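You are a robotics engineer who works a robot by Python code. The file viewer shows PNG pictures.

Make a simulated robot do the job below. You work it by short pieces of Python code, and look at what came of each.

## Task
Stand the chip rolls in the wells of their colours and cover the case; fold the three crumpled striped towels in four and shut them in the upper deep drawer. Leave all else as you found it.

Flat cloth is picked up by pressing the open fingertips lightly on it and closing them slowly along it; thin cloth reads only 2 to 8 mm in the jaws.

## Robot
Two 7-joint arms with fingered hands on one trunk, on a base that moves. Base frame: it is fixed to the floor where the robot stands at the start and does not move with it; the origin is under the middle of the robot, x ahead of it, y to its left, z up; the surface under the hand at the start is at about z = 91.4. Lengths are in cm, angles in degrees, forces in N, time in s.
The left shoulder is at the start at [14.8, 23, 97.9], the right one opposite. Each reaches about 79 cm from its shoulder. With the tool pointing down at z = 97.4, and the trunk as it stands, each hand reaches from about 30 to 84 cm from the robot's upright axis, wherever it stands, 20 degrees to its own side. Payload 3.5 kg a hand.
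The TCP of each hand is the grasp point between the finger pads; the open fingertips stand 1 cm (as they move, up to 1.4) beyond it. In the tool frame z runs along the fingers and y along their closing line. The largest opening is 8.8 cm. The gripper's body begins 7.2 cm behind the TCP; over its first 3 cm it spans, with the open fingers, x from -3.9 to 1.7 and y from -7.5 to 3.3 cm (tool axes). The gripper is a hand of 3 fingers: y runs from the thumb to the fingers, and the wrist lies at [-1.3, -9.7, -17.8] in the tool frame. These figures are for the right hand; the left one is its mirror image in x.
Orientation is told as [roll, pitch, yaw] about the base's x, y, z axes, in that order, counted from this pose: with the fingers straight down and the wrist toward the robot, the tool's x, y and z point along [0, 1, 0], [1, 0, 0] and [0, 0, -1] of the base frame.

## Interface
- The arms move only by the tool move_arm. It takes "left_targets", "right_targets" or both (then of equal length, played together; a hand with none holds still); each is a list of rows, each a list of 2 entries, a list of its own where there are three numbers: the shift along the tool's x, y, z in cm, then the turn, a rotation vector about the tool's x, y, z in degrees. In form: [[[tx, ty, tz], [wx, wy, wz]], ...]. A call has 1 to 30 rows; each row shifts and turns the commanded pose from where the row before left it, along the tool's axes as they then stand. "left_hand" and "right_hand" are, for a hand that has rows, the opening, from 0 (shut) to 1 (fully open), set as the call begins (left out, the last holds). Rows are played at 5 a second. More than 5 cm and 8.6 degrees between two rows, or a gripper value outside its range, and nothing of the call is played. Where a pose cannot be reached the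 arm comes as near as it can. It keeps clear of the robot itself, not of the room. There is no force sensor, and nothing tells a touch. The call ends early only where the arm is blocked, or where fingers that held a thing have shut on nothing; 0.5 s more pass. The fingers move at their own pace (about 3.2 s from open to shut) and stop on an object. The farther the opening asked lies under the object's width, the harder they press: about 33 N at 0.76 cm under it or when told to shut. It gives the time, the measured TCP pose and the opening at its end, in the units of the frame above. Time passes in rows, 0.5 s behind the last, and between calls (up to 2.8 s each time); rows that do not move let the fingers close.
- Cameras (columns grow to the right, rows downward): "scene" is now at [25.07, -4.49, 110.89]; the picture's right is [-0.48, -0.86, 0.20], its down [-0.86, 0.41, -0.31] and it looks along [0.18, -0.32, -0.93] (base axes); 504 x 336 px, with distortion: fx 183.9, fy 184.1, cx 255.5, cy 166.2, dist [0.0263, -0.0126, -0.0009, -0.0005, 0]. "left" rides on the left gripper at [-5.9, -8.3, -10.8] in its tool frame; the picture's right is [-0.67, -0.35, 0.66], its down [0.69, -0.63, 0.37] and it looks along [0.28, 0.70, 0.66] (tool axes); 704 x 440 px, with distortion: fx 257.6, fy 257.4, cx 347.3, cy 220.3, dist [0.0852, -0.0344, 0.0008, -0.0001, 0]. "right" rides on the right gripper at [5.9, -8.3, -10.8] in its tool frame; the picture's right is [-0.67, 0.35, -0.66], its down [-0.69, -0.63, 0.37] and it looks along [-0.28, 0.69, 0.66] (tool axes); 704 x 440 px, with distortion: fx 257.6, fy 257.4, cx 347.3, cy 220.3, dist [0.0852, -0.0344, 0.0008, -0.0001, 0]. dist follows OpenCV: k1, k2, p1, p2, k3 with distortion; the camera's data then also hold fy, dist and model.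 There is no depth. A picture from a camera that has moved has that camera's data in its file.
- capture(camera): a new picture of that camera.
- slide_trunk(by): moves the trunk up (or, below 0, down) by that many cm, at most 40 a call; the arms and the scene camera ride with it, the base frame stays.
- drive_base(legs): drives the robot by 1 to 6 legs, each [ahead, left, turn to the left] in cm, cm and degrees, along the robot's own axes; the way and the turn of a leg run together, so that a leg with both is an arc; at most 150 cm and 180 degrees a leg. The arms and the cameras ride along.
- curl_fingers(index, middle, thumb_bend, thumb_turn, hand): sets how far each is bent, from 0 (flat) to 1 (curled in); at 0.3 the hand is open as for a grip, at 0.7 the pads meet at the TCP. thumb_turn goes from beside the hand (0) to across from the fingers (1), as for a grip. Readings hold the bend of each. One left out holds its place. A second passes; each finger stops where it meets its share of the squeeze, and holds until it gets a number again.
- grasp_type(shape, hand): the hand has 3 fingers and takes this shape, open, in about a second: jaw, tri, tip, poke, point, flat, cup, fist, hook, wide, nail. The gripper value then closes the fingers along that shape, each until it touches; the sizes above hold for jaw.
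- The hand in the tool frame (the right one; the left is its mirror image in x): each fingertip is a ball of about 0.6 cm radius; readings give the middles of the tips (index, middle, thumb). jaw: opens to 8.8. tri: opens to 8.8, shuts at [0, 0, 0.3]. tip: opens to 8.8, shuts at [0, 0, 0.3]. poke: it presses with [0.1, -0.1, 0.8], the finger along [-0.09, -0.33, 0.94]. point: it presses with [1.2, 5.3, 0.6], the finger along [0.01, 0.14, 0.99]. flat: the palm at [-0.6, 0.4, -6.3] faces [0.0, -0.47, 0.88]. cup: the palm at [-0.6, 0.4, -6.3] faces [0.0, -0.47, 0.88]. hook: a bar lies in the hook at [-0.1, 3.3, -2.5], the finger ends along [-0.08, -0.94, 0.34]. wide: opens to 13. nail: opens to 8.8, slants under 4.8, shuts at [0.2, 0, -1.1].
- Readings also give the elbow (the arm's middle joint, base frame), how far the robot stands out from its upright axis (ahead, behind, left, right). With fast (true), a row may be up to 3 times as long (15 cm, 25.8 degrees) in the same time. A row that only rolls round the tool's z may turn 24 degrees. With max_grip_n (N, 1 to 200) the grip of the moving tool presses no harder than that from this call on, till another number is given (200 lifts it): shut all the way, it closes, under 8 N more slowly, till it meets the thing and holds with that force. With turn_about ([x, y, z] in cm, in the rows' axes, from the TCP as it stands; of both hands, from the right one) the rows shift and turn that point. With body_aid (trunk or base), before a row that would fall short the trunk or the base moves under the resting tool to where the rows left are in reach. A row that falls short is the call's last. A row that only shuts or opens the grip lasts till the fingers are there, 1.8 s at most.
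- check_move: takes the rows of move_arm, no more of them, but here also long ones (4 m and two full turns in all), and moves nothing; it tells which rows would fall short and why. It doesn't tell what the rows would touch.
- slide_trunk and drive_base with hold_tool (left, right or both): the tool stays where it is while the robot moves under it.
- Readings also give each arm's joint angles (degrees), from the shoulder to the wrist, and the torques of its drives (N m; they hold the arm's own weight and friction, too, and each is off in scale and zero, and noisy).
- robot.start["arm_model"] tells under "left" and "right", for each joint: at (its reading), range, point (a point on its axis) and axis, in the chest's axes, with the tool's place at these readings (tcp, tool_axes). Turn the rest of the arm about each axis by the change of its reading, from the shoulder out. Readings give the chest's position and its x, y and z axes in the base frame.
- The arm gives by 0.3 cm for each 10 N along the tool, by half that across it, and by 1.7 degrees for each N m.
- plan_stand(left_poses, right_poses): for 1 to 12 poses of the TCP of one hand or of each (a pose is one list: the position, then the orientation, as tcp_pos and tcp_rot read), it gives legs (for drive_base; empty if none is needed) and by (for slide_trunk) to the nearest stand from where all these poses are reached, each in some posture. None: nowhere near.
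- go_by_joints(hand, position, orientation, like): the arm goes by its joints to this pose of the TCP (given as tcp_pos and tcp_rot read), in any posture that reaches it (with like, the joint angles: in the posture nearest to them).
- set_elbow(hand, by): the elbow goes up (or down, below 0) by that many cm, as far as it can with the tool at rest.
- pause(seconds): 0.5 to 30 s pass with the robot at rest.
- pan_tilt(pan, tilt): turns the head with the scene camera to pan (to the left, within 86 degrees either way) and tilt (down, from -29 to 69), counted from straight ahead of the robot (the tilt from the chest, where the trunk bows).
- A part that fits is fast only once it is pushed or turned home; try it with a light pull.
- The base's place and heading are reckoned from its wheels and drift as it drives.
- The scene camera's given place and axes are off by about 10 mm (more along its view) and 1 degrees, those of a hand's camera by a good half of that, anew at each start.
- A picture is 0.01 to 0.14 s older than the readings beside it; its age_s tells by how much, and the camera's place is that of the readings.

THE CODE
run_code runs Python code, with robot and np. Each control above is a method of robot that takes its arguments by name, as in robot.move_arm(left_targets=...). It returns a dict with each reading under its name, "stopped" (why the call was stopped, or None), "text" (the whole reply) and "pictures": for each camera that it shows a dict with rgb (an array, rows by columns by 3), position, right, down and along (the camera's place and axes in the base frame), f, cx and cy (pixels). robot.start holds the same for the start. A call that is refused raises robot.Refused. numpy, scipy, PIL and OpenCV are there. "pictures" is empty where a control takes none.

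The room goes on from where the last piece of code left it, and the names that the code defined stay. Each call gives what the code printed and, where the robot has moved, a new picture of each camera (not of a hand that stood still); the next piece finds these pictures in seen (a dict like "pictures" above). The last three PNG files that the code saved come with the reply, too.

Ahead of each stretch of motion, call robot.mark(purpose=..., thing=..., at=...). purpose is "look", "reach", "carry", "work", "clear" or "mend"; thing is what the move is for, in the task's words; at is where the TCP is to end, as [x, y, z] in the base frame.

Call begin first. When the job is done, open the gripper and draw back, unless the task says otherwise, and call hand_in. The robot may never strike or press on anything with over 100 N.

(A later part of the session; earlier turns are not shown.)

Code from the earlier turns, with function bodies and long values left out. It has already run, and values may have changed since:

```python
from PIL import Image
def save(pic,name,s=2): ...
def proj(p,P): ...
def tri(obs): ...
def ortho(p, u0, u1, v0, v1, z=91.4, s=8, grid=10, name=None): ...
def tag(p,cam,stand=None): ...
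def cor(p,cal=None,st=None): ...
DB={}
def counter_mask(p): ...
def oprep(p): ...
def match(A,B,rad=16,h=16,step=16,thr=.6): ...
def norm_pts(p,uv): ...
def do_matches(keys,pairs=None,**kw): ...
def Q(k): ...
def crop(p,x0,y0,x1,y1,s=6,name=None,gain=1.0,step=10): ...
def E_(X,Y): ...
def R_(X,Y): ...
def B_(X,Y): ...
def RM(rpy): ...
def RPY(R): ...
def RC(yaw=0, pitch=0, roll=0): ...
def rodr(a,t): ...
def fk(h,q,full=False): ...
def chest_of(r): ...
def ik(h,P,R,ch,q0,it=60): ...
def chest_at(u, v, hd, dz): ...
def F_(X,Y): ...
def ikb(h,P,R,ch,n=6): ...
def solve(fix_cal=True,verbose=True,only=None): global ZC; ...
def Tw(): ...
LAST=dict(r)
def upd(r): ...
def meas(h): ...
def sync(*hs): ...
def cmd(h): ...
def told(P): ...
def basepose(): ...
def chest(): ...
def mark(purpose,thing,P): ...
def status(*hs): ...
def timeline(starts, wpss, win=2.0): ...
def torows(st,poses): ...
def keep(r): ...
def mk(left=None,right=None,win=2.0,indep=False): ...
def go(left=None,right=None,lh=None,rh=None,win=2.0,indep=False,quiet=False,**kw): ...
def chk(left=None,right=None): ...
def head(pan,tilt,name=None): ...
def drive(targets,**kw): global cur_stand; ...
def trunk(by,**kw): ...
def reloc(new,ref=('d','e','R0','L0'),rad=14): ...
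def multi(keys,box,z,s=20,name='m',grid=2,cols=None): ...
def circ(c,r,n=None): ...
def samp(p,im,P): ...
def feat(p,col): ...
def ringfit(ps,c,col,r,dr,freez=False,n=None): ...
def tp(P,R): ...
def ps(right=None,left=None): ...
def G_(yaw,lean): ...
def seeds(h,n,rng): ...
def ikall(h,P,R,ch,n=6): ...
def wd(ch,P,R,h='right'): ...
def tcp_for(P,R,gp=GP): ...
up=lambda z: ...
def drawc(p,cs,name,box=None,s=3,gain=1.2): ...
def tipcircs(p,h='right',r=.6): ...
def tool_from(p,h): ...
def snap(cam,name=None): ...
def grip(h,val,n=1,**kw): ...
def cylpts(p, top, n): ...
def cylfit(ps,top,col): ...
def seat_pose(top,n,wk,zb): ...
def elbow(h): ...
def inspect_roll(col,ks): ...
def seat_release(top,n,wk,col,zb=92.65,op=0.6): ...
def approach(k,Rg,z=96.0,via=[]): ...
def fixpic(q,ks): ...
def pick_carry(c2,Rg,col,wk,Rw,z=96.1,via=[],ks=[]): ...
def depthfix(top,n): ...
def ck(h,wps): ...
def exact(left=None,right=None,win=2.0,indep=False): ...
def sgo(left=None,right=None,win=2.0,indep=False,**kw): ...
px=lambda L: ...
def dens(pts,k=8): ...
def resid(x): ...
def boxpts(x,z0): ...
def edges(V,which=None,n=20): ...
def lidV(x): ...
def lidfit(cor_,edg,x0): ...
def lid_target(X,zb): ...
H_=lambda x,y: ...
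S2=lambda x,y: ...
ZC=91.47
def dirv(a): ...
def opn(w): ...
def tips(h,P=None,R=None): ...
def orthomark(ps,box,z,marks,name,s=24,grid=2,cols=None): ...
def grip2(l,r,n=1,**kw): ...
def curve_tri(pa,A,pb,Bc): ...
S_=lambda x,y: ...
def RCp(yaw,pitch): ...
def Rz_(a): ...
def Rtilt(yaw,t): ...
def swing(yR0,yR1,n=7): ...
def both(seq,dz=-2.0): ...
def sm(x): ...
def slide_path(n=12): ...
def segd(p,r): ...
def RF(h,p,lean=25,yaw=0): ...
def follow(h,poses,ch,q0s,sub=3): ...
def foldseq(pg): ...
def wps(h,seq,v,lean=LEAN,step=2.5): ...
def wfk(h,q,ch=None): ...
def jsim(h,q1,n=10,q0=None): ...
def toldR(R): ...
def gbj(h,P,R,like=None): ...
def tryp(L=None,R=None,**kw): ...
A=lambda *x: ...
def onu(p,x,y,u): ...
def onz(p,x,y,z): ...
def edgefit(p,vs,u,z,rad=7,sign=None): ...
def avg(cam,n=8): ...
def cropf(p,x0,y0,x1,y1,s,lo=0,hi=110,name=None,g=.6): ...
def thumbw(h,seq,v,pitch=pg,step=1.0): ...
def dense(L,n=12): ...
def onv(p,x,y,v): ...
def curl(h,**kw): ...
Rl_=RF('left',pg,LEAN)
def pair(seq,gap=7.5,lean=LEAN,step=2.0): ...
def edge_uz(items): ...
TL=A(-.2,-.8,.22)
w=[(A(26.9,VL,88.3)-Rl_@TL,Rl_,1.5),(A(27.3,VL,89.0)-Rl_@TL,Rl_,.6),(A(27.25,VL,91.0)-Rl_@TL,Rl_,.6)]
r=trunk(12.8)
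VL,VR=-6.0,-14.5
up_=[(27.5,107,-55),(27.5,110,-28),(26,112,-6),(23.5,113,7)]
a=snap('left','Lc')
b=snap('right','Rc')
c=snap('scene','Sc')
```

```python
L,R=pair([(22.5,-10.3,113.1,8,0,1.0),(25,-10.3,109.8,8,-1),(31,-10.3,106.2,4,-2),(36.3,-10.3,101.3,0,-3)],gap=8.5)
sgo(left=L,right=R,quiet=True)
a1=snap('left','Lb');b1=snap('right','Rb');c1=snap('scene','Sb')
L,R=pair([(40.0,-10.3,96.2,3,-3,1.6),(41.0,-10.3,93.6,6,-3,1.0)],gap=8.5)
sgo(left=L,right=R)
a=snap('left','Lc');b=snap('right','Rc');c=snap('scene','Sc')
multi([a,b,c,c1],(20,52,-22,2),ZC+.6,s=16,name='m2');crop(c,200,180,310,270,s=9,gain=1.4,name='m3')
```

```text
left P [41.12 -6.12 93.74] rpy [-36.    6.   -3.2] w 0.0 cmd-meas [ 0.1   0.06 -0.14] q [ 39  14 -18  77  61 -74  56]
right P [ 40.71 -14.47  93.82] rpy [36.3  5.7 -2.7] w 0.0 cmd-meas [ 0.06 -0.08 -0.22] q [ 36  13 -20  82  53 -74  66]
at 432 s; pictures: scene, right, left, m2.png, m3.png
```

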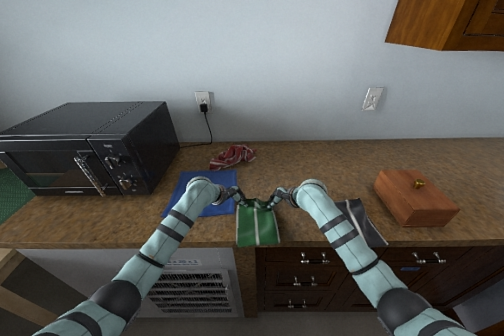

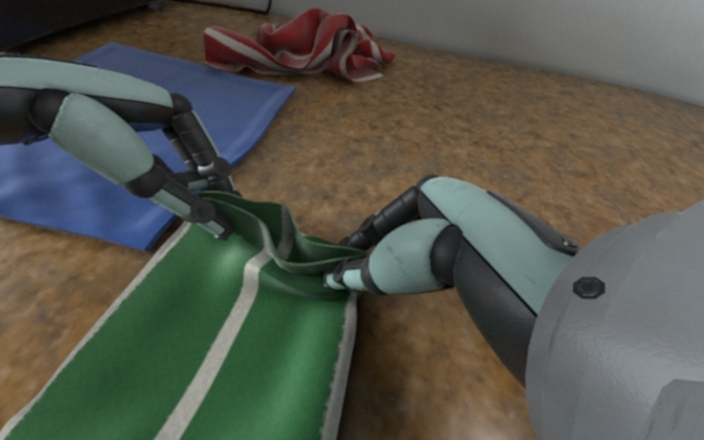

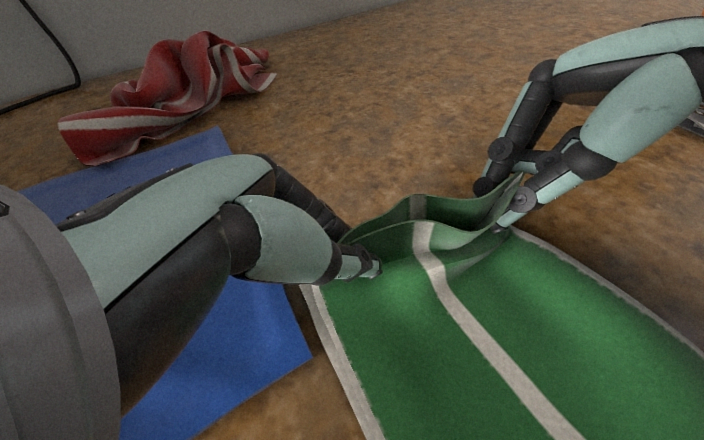

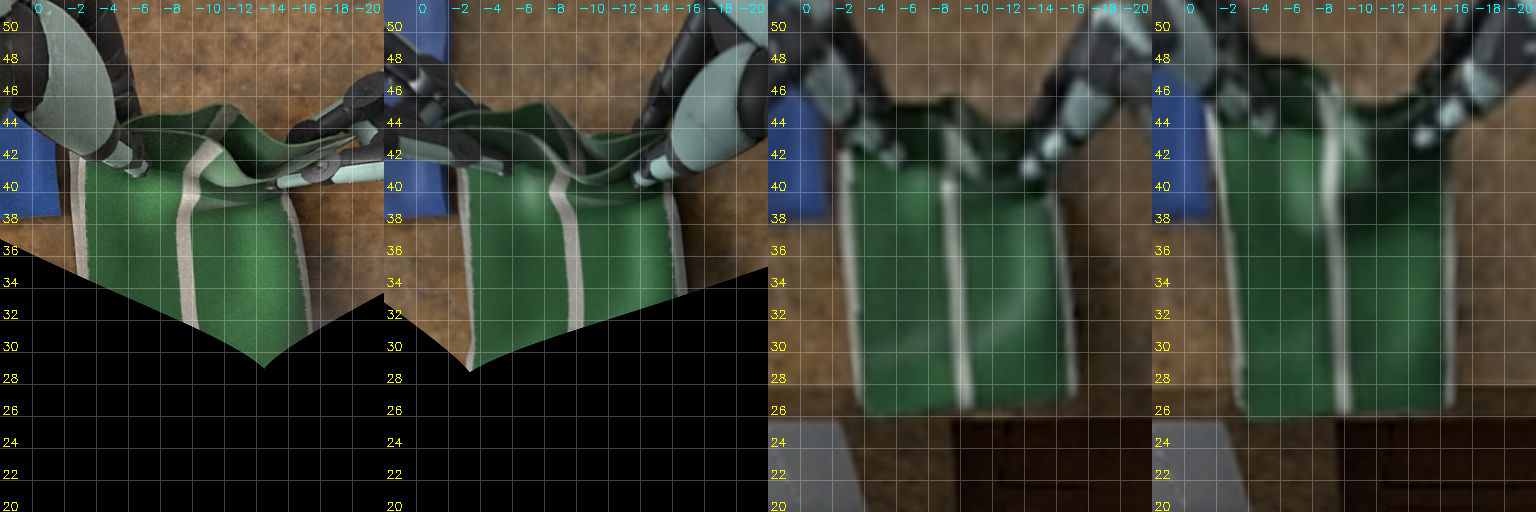

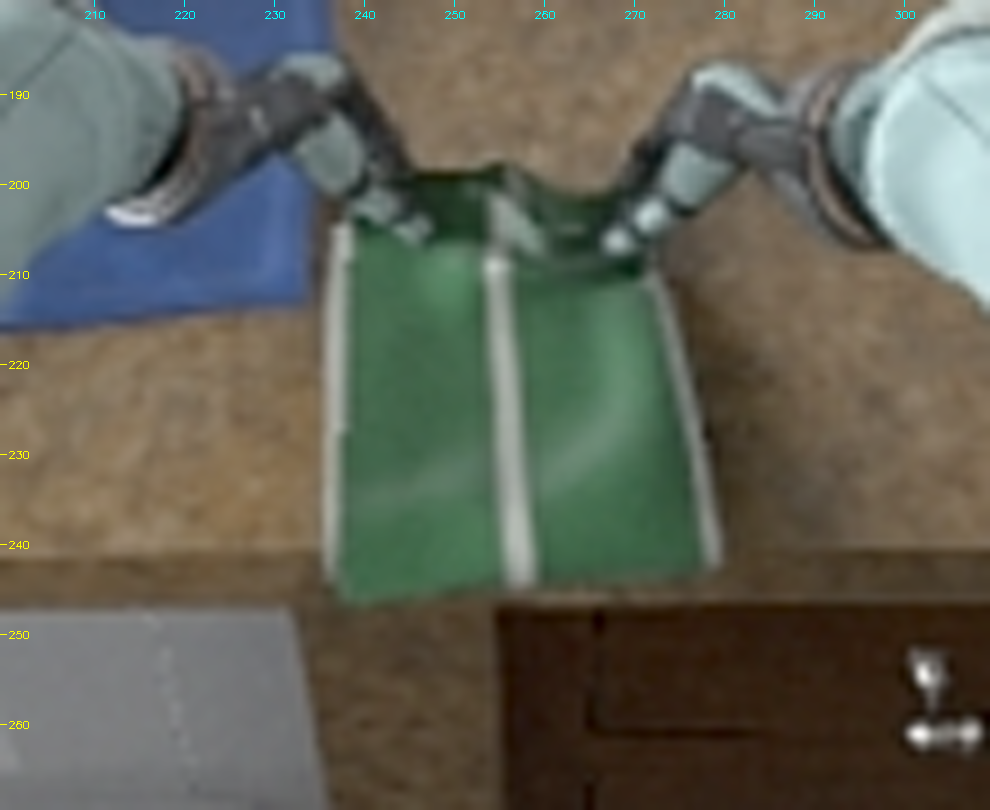

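```python
L,R=pair([(39.9,-10.3,93.8,6,-1,.6)],gap=8.5)
sgo(left=L,right=R,quiet=True)
mark('clear','green striped towel, let go',A(44,-16,101))
L,R=pair([(41.4,-10.3,94.0,6,-1,.3)],gap=8.7)
sgo(left=L,right=R,lh=opn(4.0),rh=opn(4.0),quiet=True)
L,R=pair([(42.4,-10.3,96.8,4,0,1.2),(44,-10.3,102,0,0,2)],gap=11)
sgo(left=L,right=R)
a=snap('left','Lc');b=snap('right','Rc');c=snap('scene','Sc')
multi([a,b,c],(20,52,-22,2),ZC+.6,s=16,name='m2');crop(c,200,180,310,270,s=9,gain=1.4,name='m3')
```

```text
left P [ 43.95  -4.85 102.06] rpy [-35.8   0.1  -0.3] w 3.86 cmd-meas [ 0.05  0.05 -0.06] q [ 44  16 -16  83  60 -79  63]
right P [ 43.92 -15.72 102.21] rpy [36.2  0.   0.1] w 3.94 cmd-meas [ 0.08 -0.08 -0.21] q [ 44  17 -16  83  60 -79  64]
at 438 s; pictures: scene, right, left, m2.png, m3.png
```

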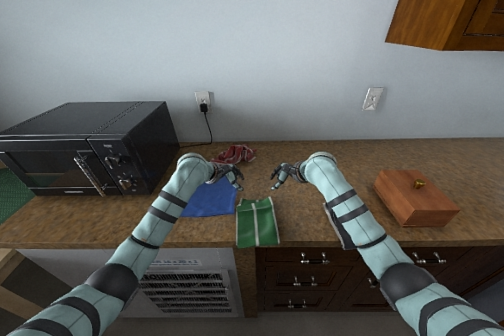

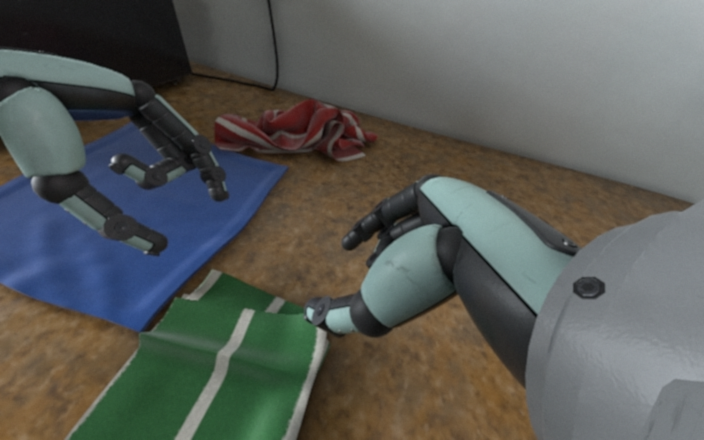

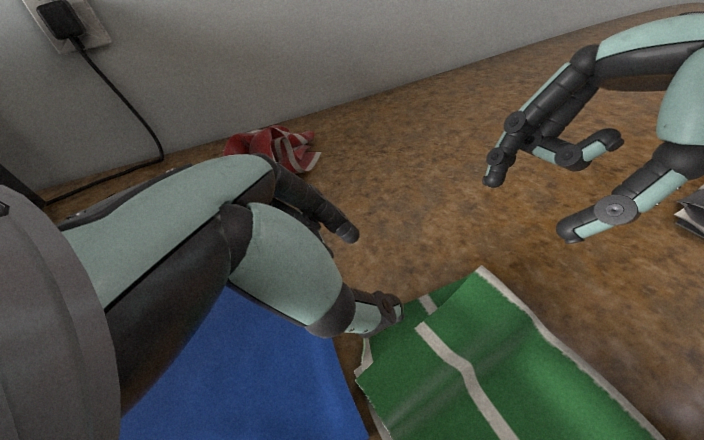

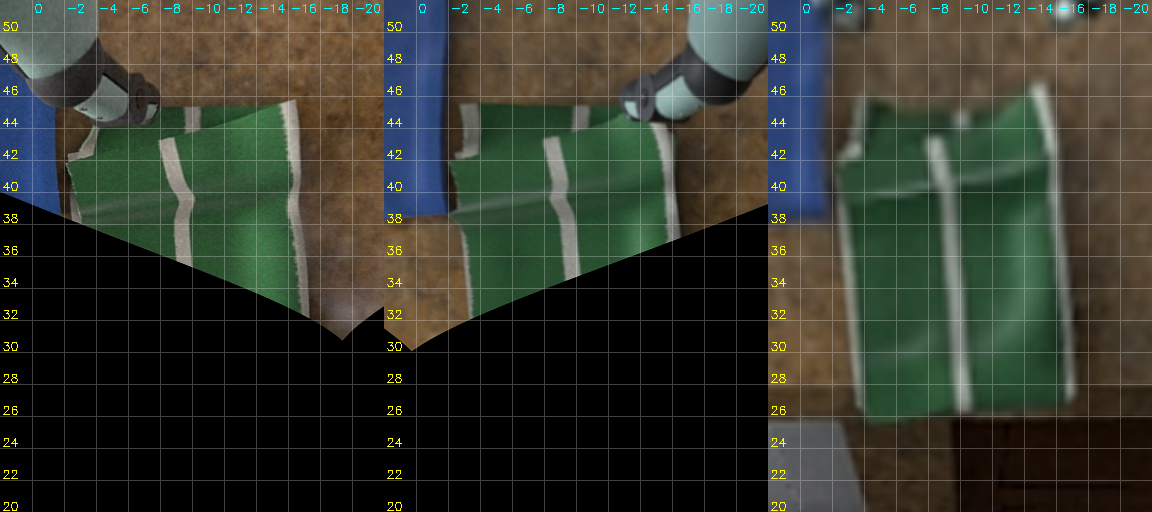

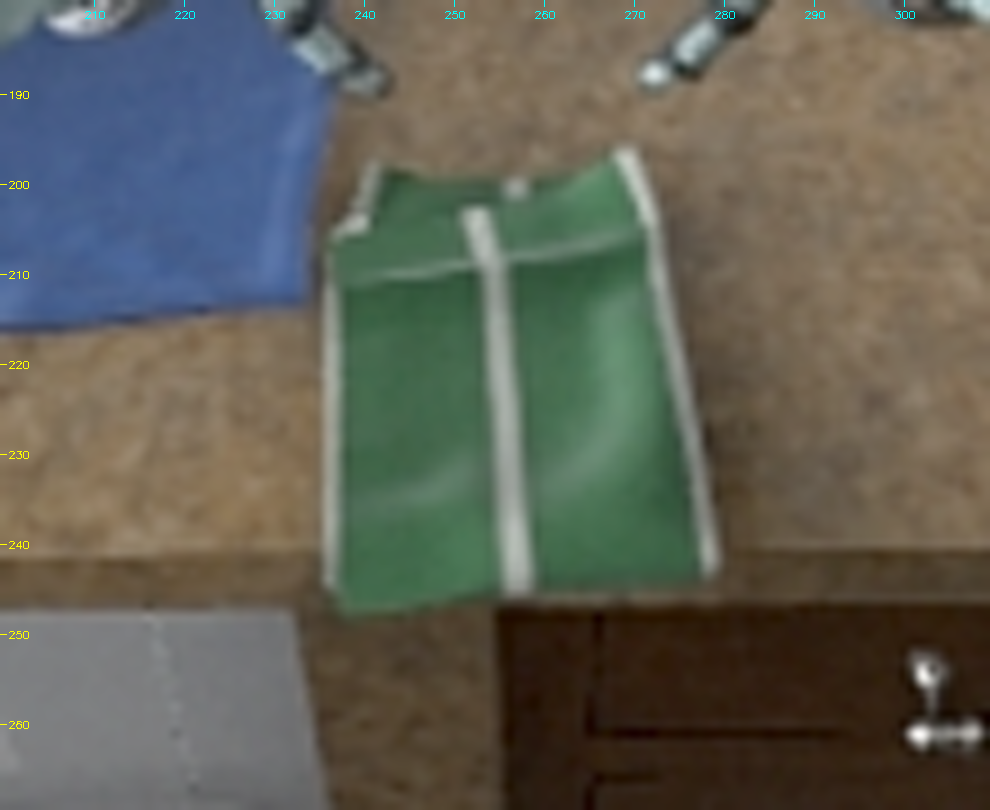

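```python
DB['R19']=DB['Rc'];DB['L8']=DB['Lc'];DB['Sh']=DB['Sc']
b=avg('right',6)
crop(dict(b,rgb=b['rgb'].astype(np.uint8)),200,85,390,175,s=8,gain=1.4,name='k1')
for k in ['g','h','p','q','r','L1','L3','L4','L5','L0','c']:
    p=Q(k);x=proj(p,A(75,1,94))[0];print(k,np.round(x),round(np.linalg.norm(A(75,1,94)-p['position'])))
multi(['Sh','p','g'],(58,92,-16,18),ZC+1.5,s=15,name='k2')
```

```text
g [69. 70.] 103
h [ -5. 136.] 80
p [187. 151.] 88
q [173. 118.] 78
r [ 93. 162.] 83
L1 [277. 364.] 76
L3 [292. 318.] 74
L4 [349. 314.] 60
L5 [147. 417.] 58
L0 [374. 294.] 56
c [408. 217.] 52
at 438 s; pictures: k1.png, k2.png
```

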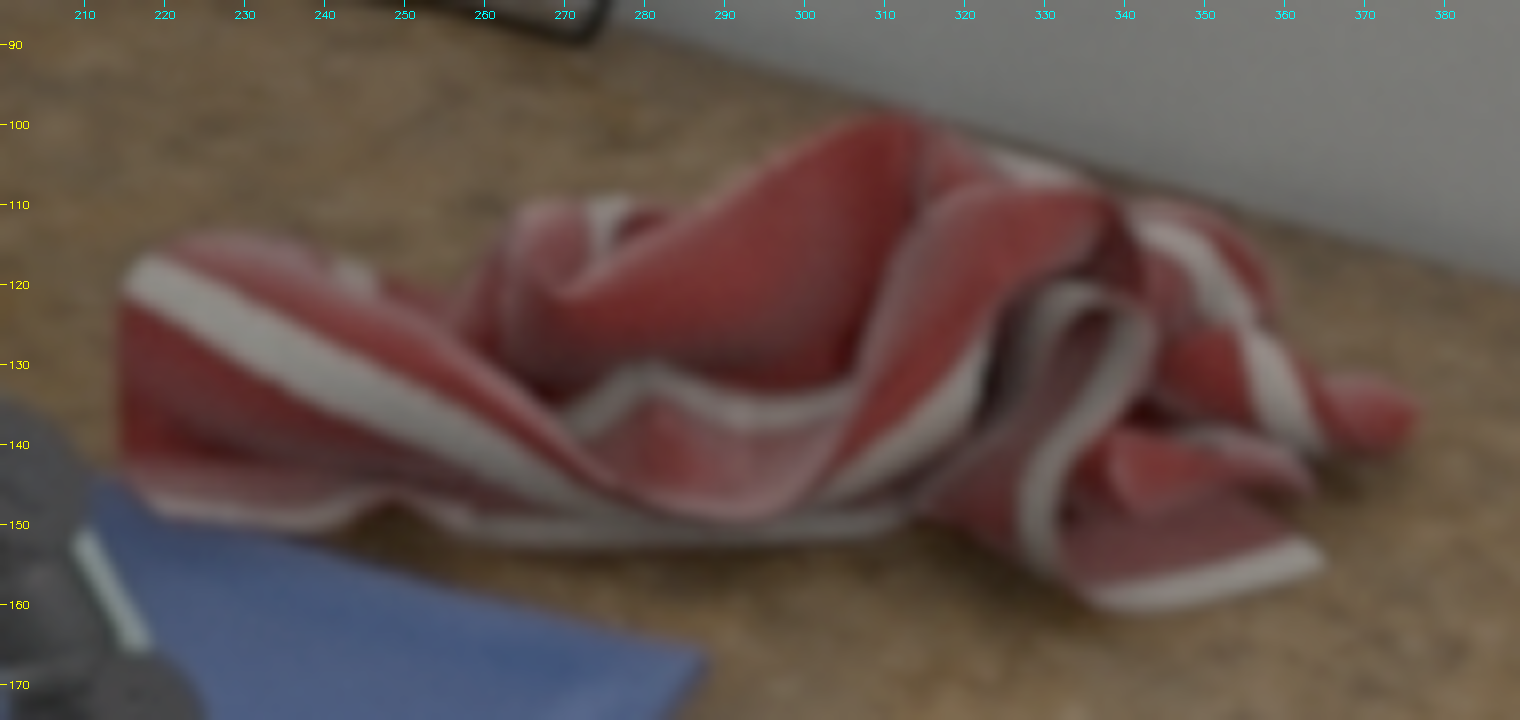

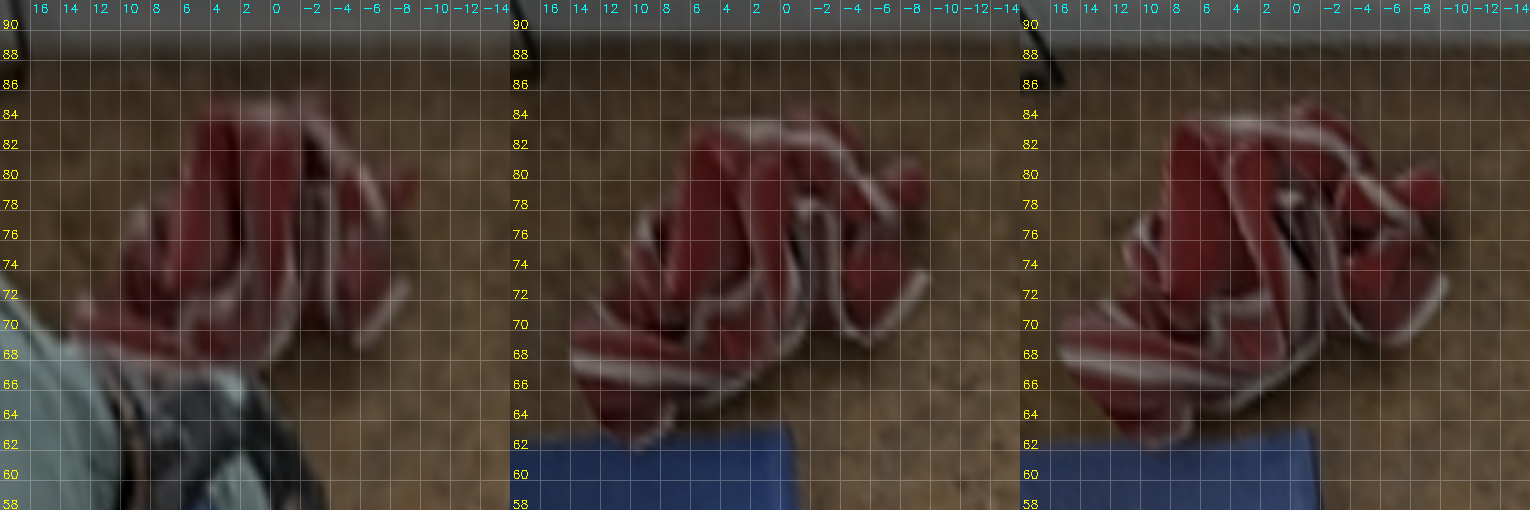

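```python
mark('reach','red striped towel, two corners',A(73,-7,92.3))
r=drive([(2.5,-3.0,0)]);print(r['stopped'])
s1=snap('scene','Si');snap('left','L9');snap('right','R20')
reloc(['Si'],ref=('d','g','p','r','Sg'));sync();status()
a=Q('L9');b=Q('R20');save(a,'k1');save(b,'k2')
```

```text
[[18.36827498502651, 7.658244077086532, -0.4963927007217315]] -> [ 1.92 -2.79 -0.3 ]
None
{7: array([ -0.32,   0.23, -17.32])}
{('Si', 'd'): (67, 0.09), ('Si', 'g'): (69, 0.15), ('Si', 'p'): (71, 0.07), ('Si', 'r'): (59, 0.07), ('Si', 'Sg'): (103, 0.07)}
base [ 1.93 -2.77 -0.22]
left P [ 62.3    2.35 101.96] rpy [-35.81   0.18  -0.74] w 3.86 cmd-meas [0. 0. 0.] q [ 44  16 -16  83  60 -79  63]
right P [ 62.29  -8.56 102.11] rpy [36.06 -0.16 -0.46] w 3.94 cmd-meas [0. 0. 0.] q [ 44  17 -16  84  60 -78  64]
at 440 s; pictures: scene, right, left, k1.png, k2.png
```

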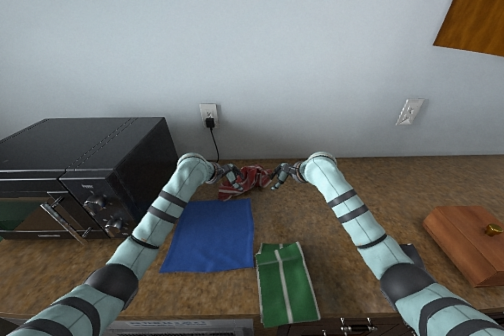

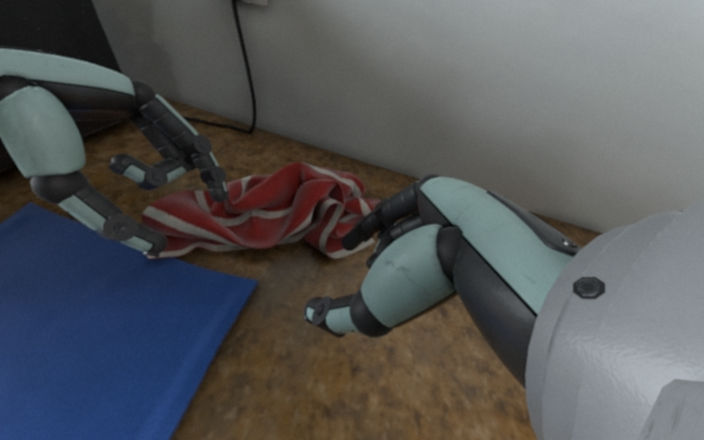

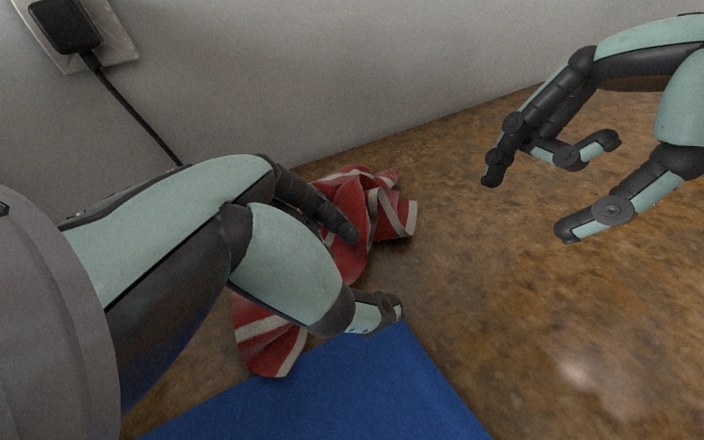

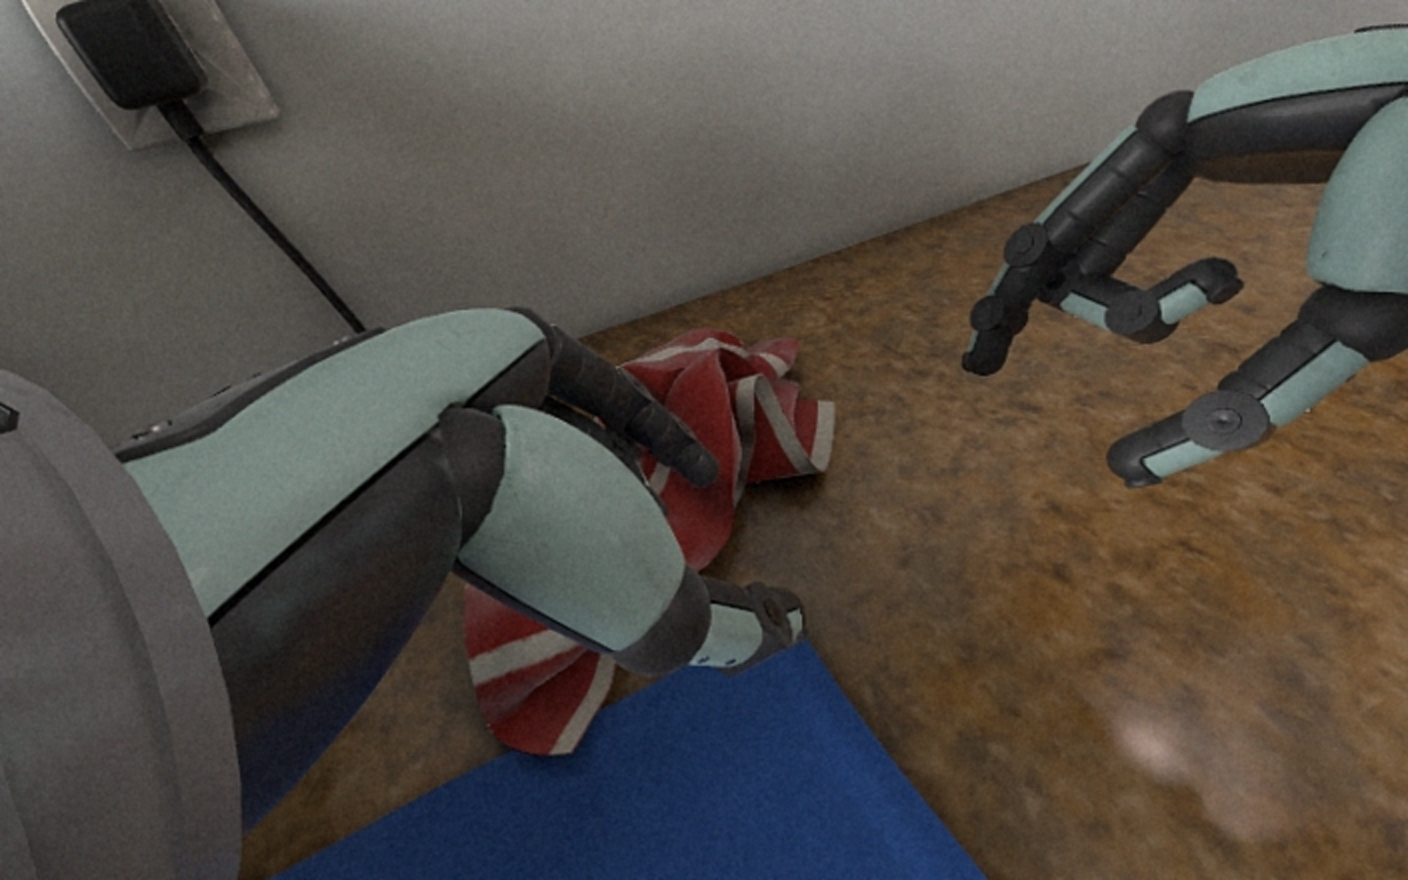

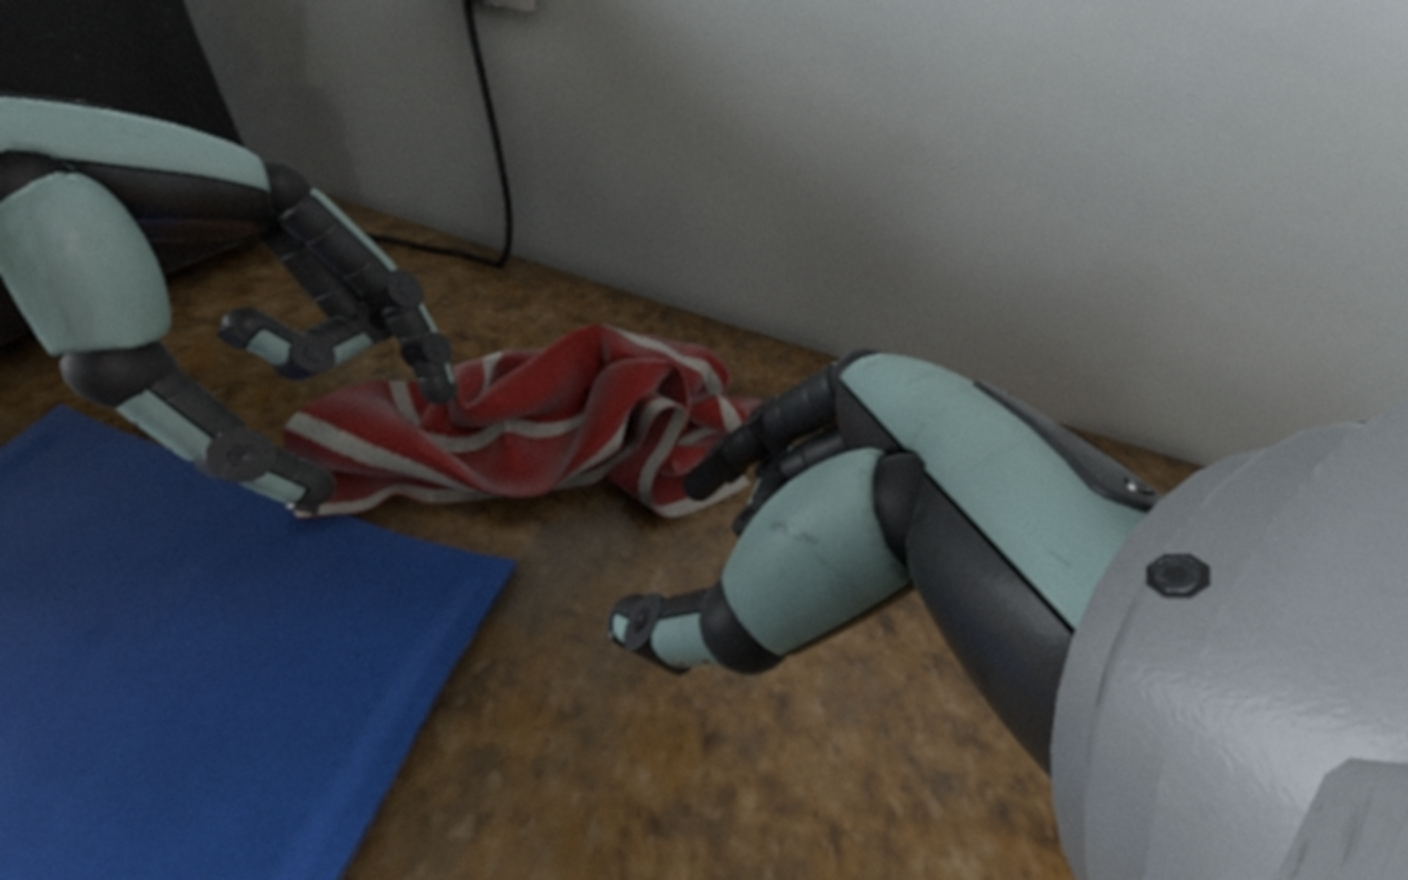

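```python
a=avg('left',6);b=avg('right',6);c=avg('scene',6)
im=np.concatenate([cropf(a,220,280,330,390,8,hi=170,g=.7),cropf(a,340,155,450,265,8,hi=170,g=.7)],1);Image.fromarray(im).save('k1.png')
cropf(b,130,150,390,275,6,hi=150,g=.7,name='k2');cropf(c,205,150,300,210,14,hi=170,g=.7,name='k3')
```

```text
at 440 s; pictures: k1.png, k2.png, k3.png
```

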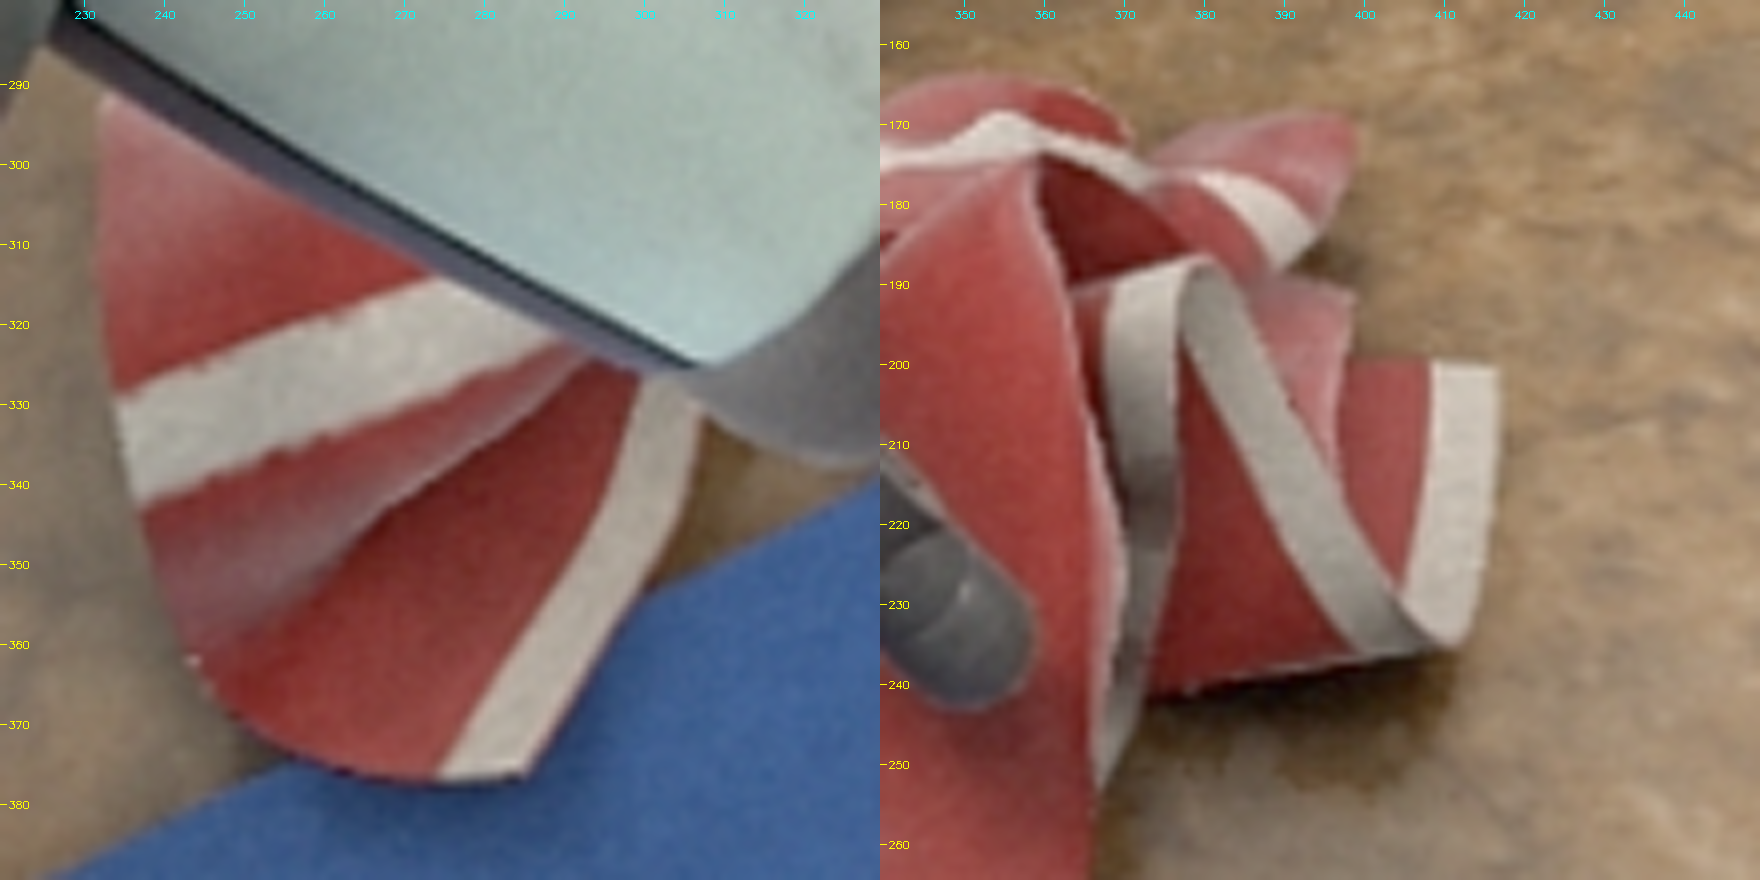

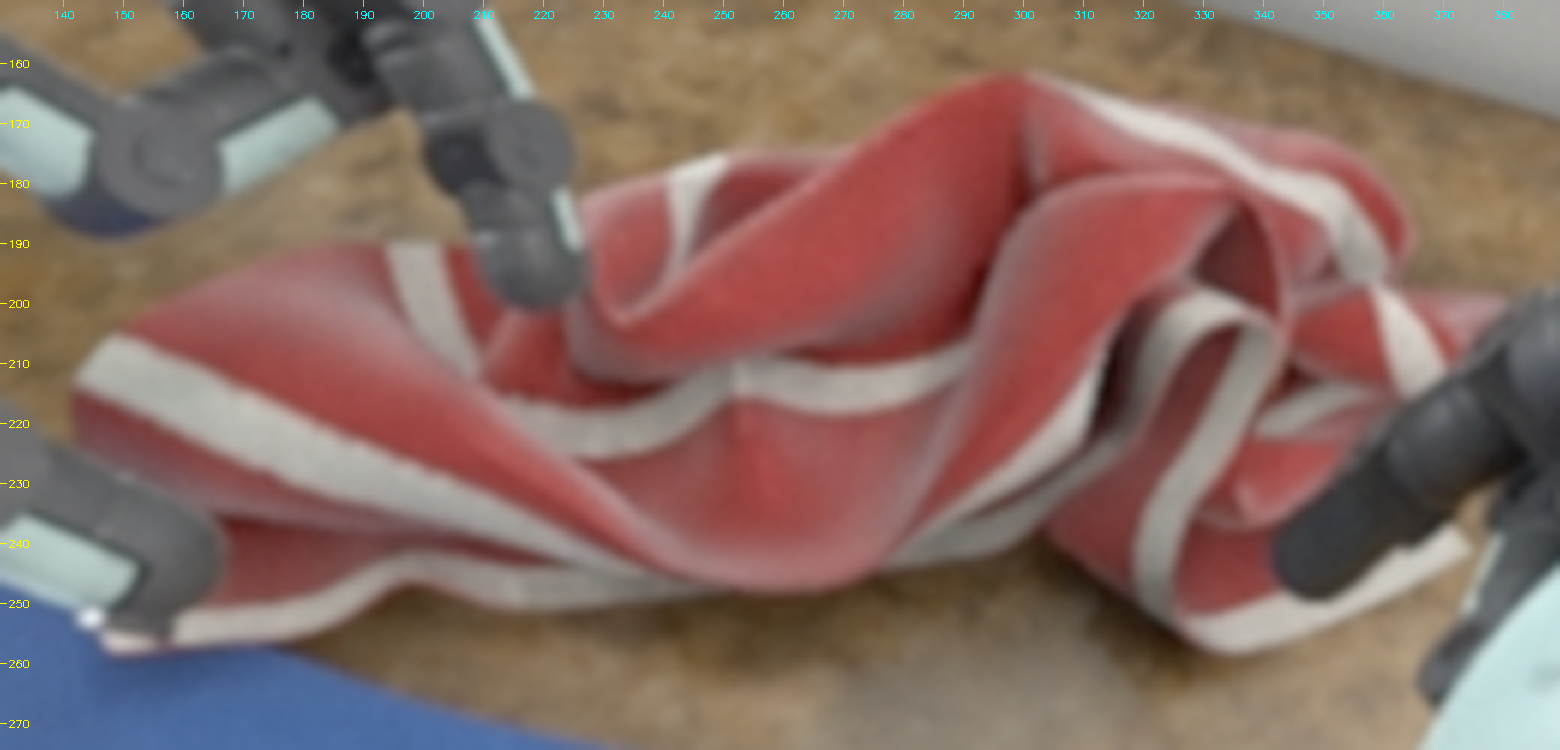

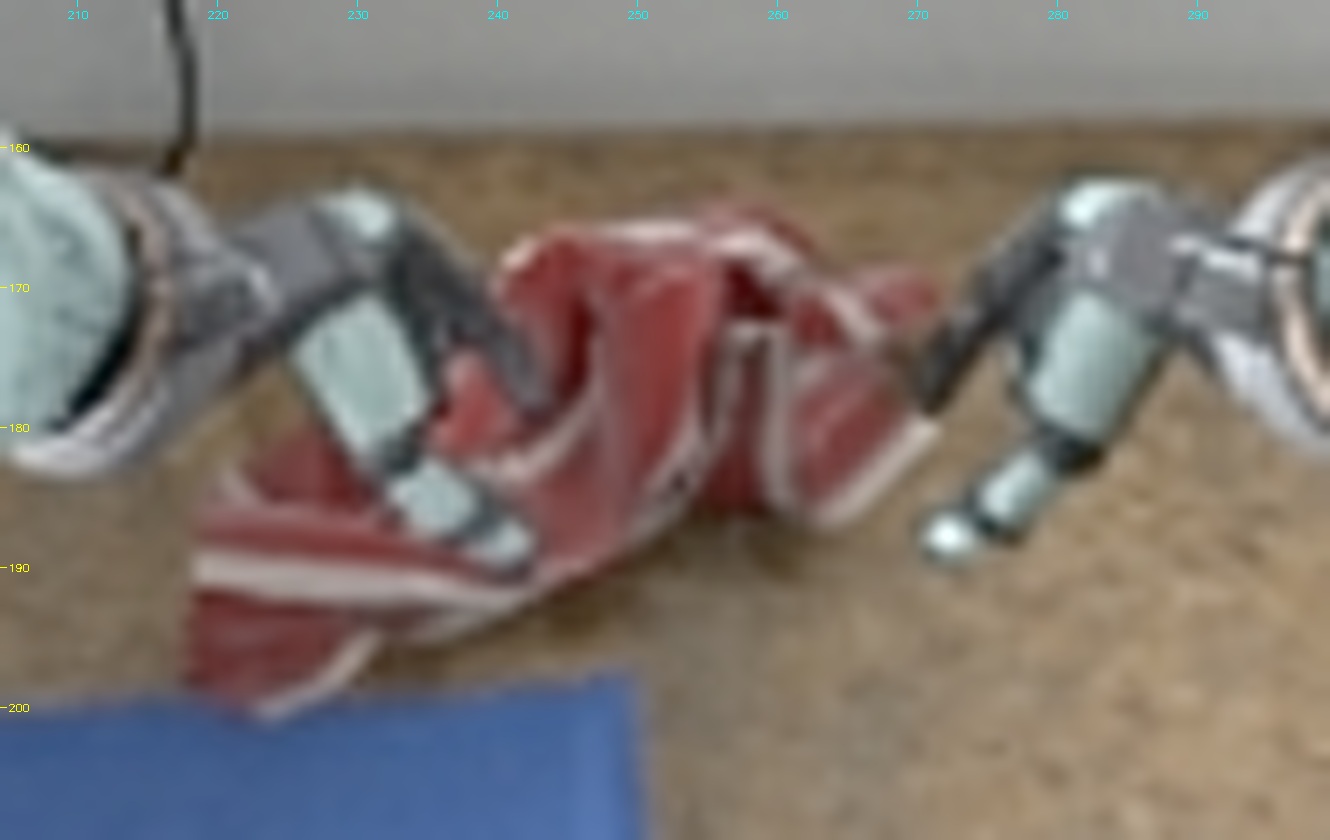

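```python
for nm,o in [('E1 corner',[(a,285.5,376),(b,148,258),(c,223.8,200.7)]),('E1 stripe end',[(a,235,335),(b,145,209.5),(c,218.3,190)]),('E1 side bend',[(a,243.5,362),(c,217.7,198)]),('E1 edge hump',[(a,307,330),(b,198,246),(c,231.5,195.5)]),
             ('E2 corner',[(a,416.5,200),(b,374,241),(c,271.5,180)]),('E2 bend',[(a,411.5,235),(b,333,258),(c,263.3,187)]),('E2 loop top',[(a,379,188),(b,333,202),(c,258.5,173)]),('E2 fold over flap',[(a,398.5,191),(c,268,175.5)]),('fold near',[(a,395,214),(b,337,235)])]:
    X,e=tri(o);print(nm,X,np.round(e,2))
multi([a,b,c],(58,84,-14,16),ZC+.3,s=19,name='k1')
```

```text
E1 corner [62.32  9.74 92.75] [0.08 0.02 0.08]
E1 stripe end [65.43 12.01 95.44] [0.05 0.02 0.03]
E1 side bend [65.41 13.03 91.03] [0.13 0.13]
E1 edge hump [65.31  7.3  92.28] [0.28 0.18 0.11]
E2 corner [74.95 -9.37 91.71] [0.02 0.04 0.03]
E2 bend [70.22 -5.73 91.99] [0.08 0.12 0.16]
E2 loop top [73.7  -3.83 96.8 ] [0.08 0.11 0.18]
E2 fold over flap [76.71 -7.87 92.67] [0.1 0.1]
fold near [72.73 -5.24 93.11] [0.06 0.06]
Traceback (most recent call last):
  File "code172", line 4, in <module>
    multi([a,b,c],(58,84,-14,16),ZC+.3,s=19,name='k1')
    ~~~~~^^^^^^^^^^^^^^^^^^^^^^^^^^^^^^^^^^^^^^^^^^^^^
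  File "code15", line 14, in multi
    Image.fromarray(im).save(name+'.png');return im
    ~~~~~~~~~~~~~~~^^^^
TypeError: Cannot handle this data type: (1, 1, 3), <f4
at 440 s; pictures: none, as the robot has not moved
```

```python
u8=lambda p,g=1.0:dict(p,rgb=(255*(np.clip(p['rgb'],0,255)/255.)**(1/g)).astype(np.uint8))
multi([u8(a,1.5),u8(b,1.5),u8(c,1.5)],(58,84,-14,16),ZC+.4,s=19,name='k1');None
```

```text
at 440 s; pictures: k1.png
```

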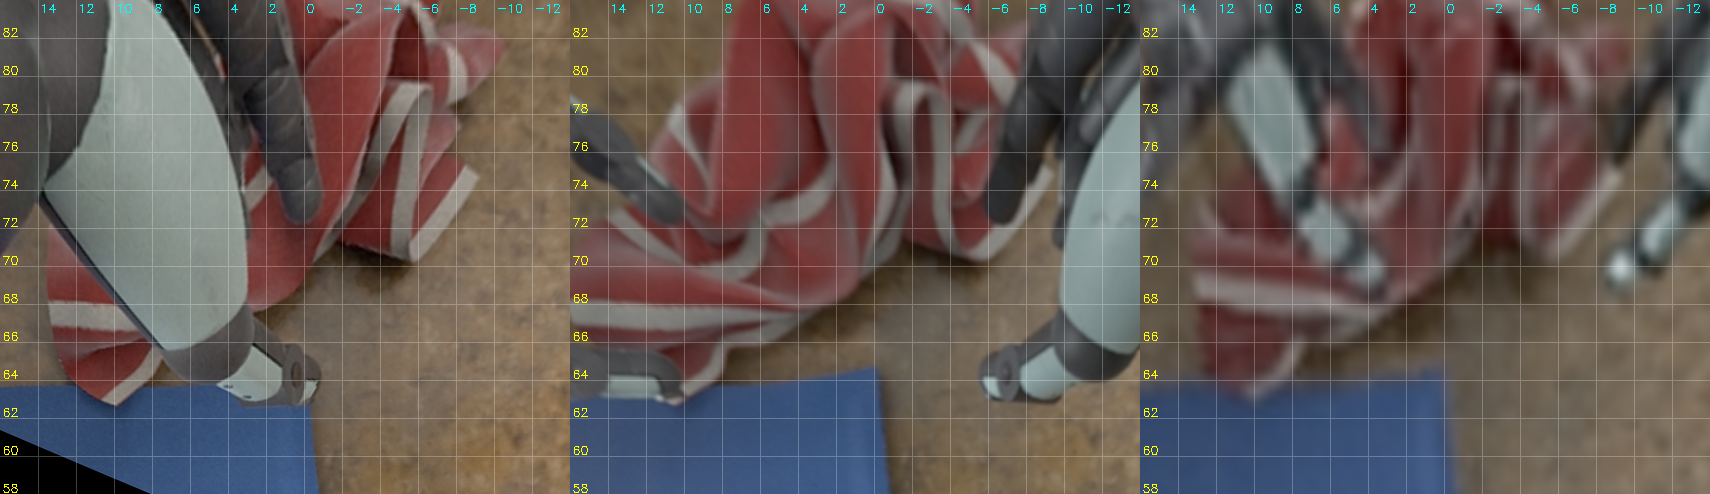

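```python
r=trunk(-17.5,hold_tool='both');print(r['stopped']);status();print(elbow('left'),elbow('right'))
c2=snap('scene','Sj');c1=Q('Si');save(c2,'k1');save(c1,'k2')
```

```text
STOPPED: the arm was blocked; the commanded pose is now the measured one
trunk [-21.6, 23.8] [  4.25  -2.82 113.94]
the arm was blocked; the commanded pose is now the measured one
left P [ 62.29   2.32 102.43] rpy [-35.8    0.1   -0.82] w 3.87 cmd-meas [0. 0. 0.] q [  58   22  -12   97   73 -103   84]
right P [ 62.23  -8.5  102.51] rpy [36.1  -0.2  -0.42] w 3.94 cmd-meas [0. 0. 0.] q [  58   22  -12   97   73 -102   84]
[34.49 26.56 97.8 ] [ 34.1  -32.82  97.8 ]
at 443 s; pictures: scene, right, left, k1.png, k2.png
```

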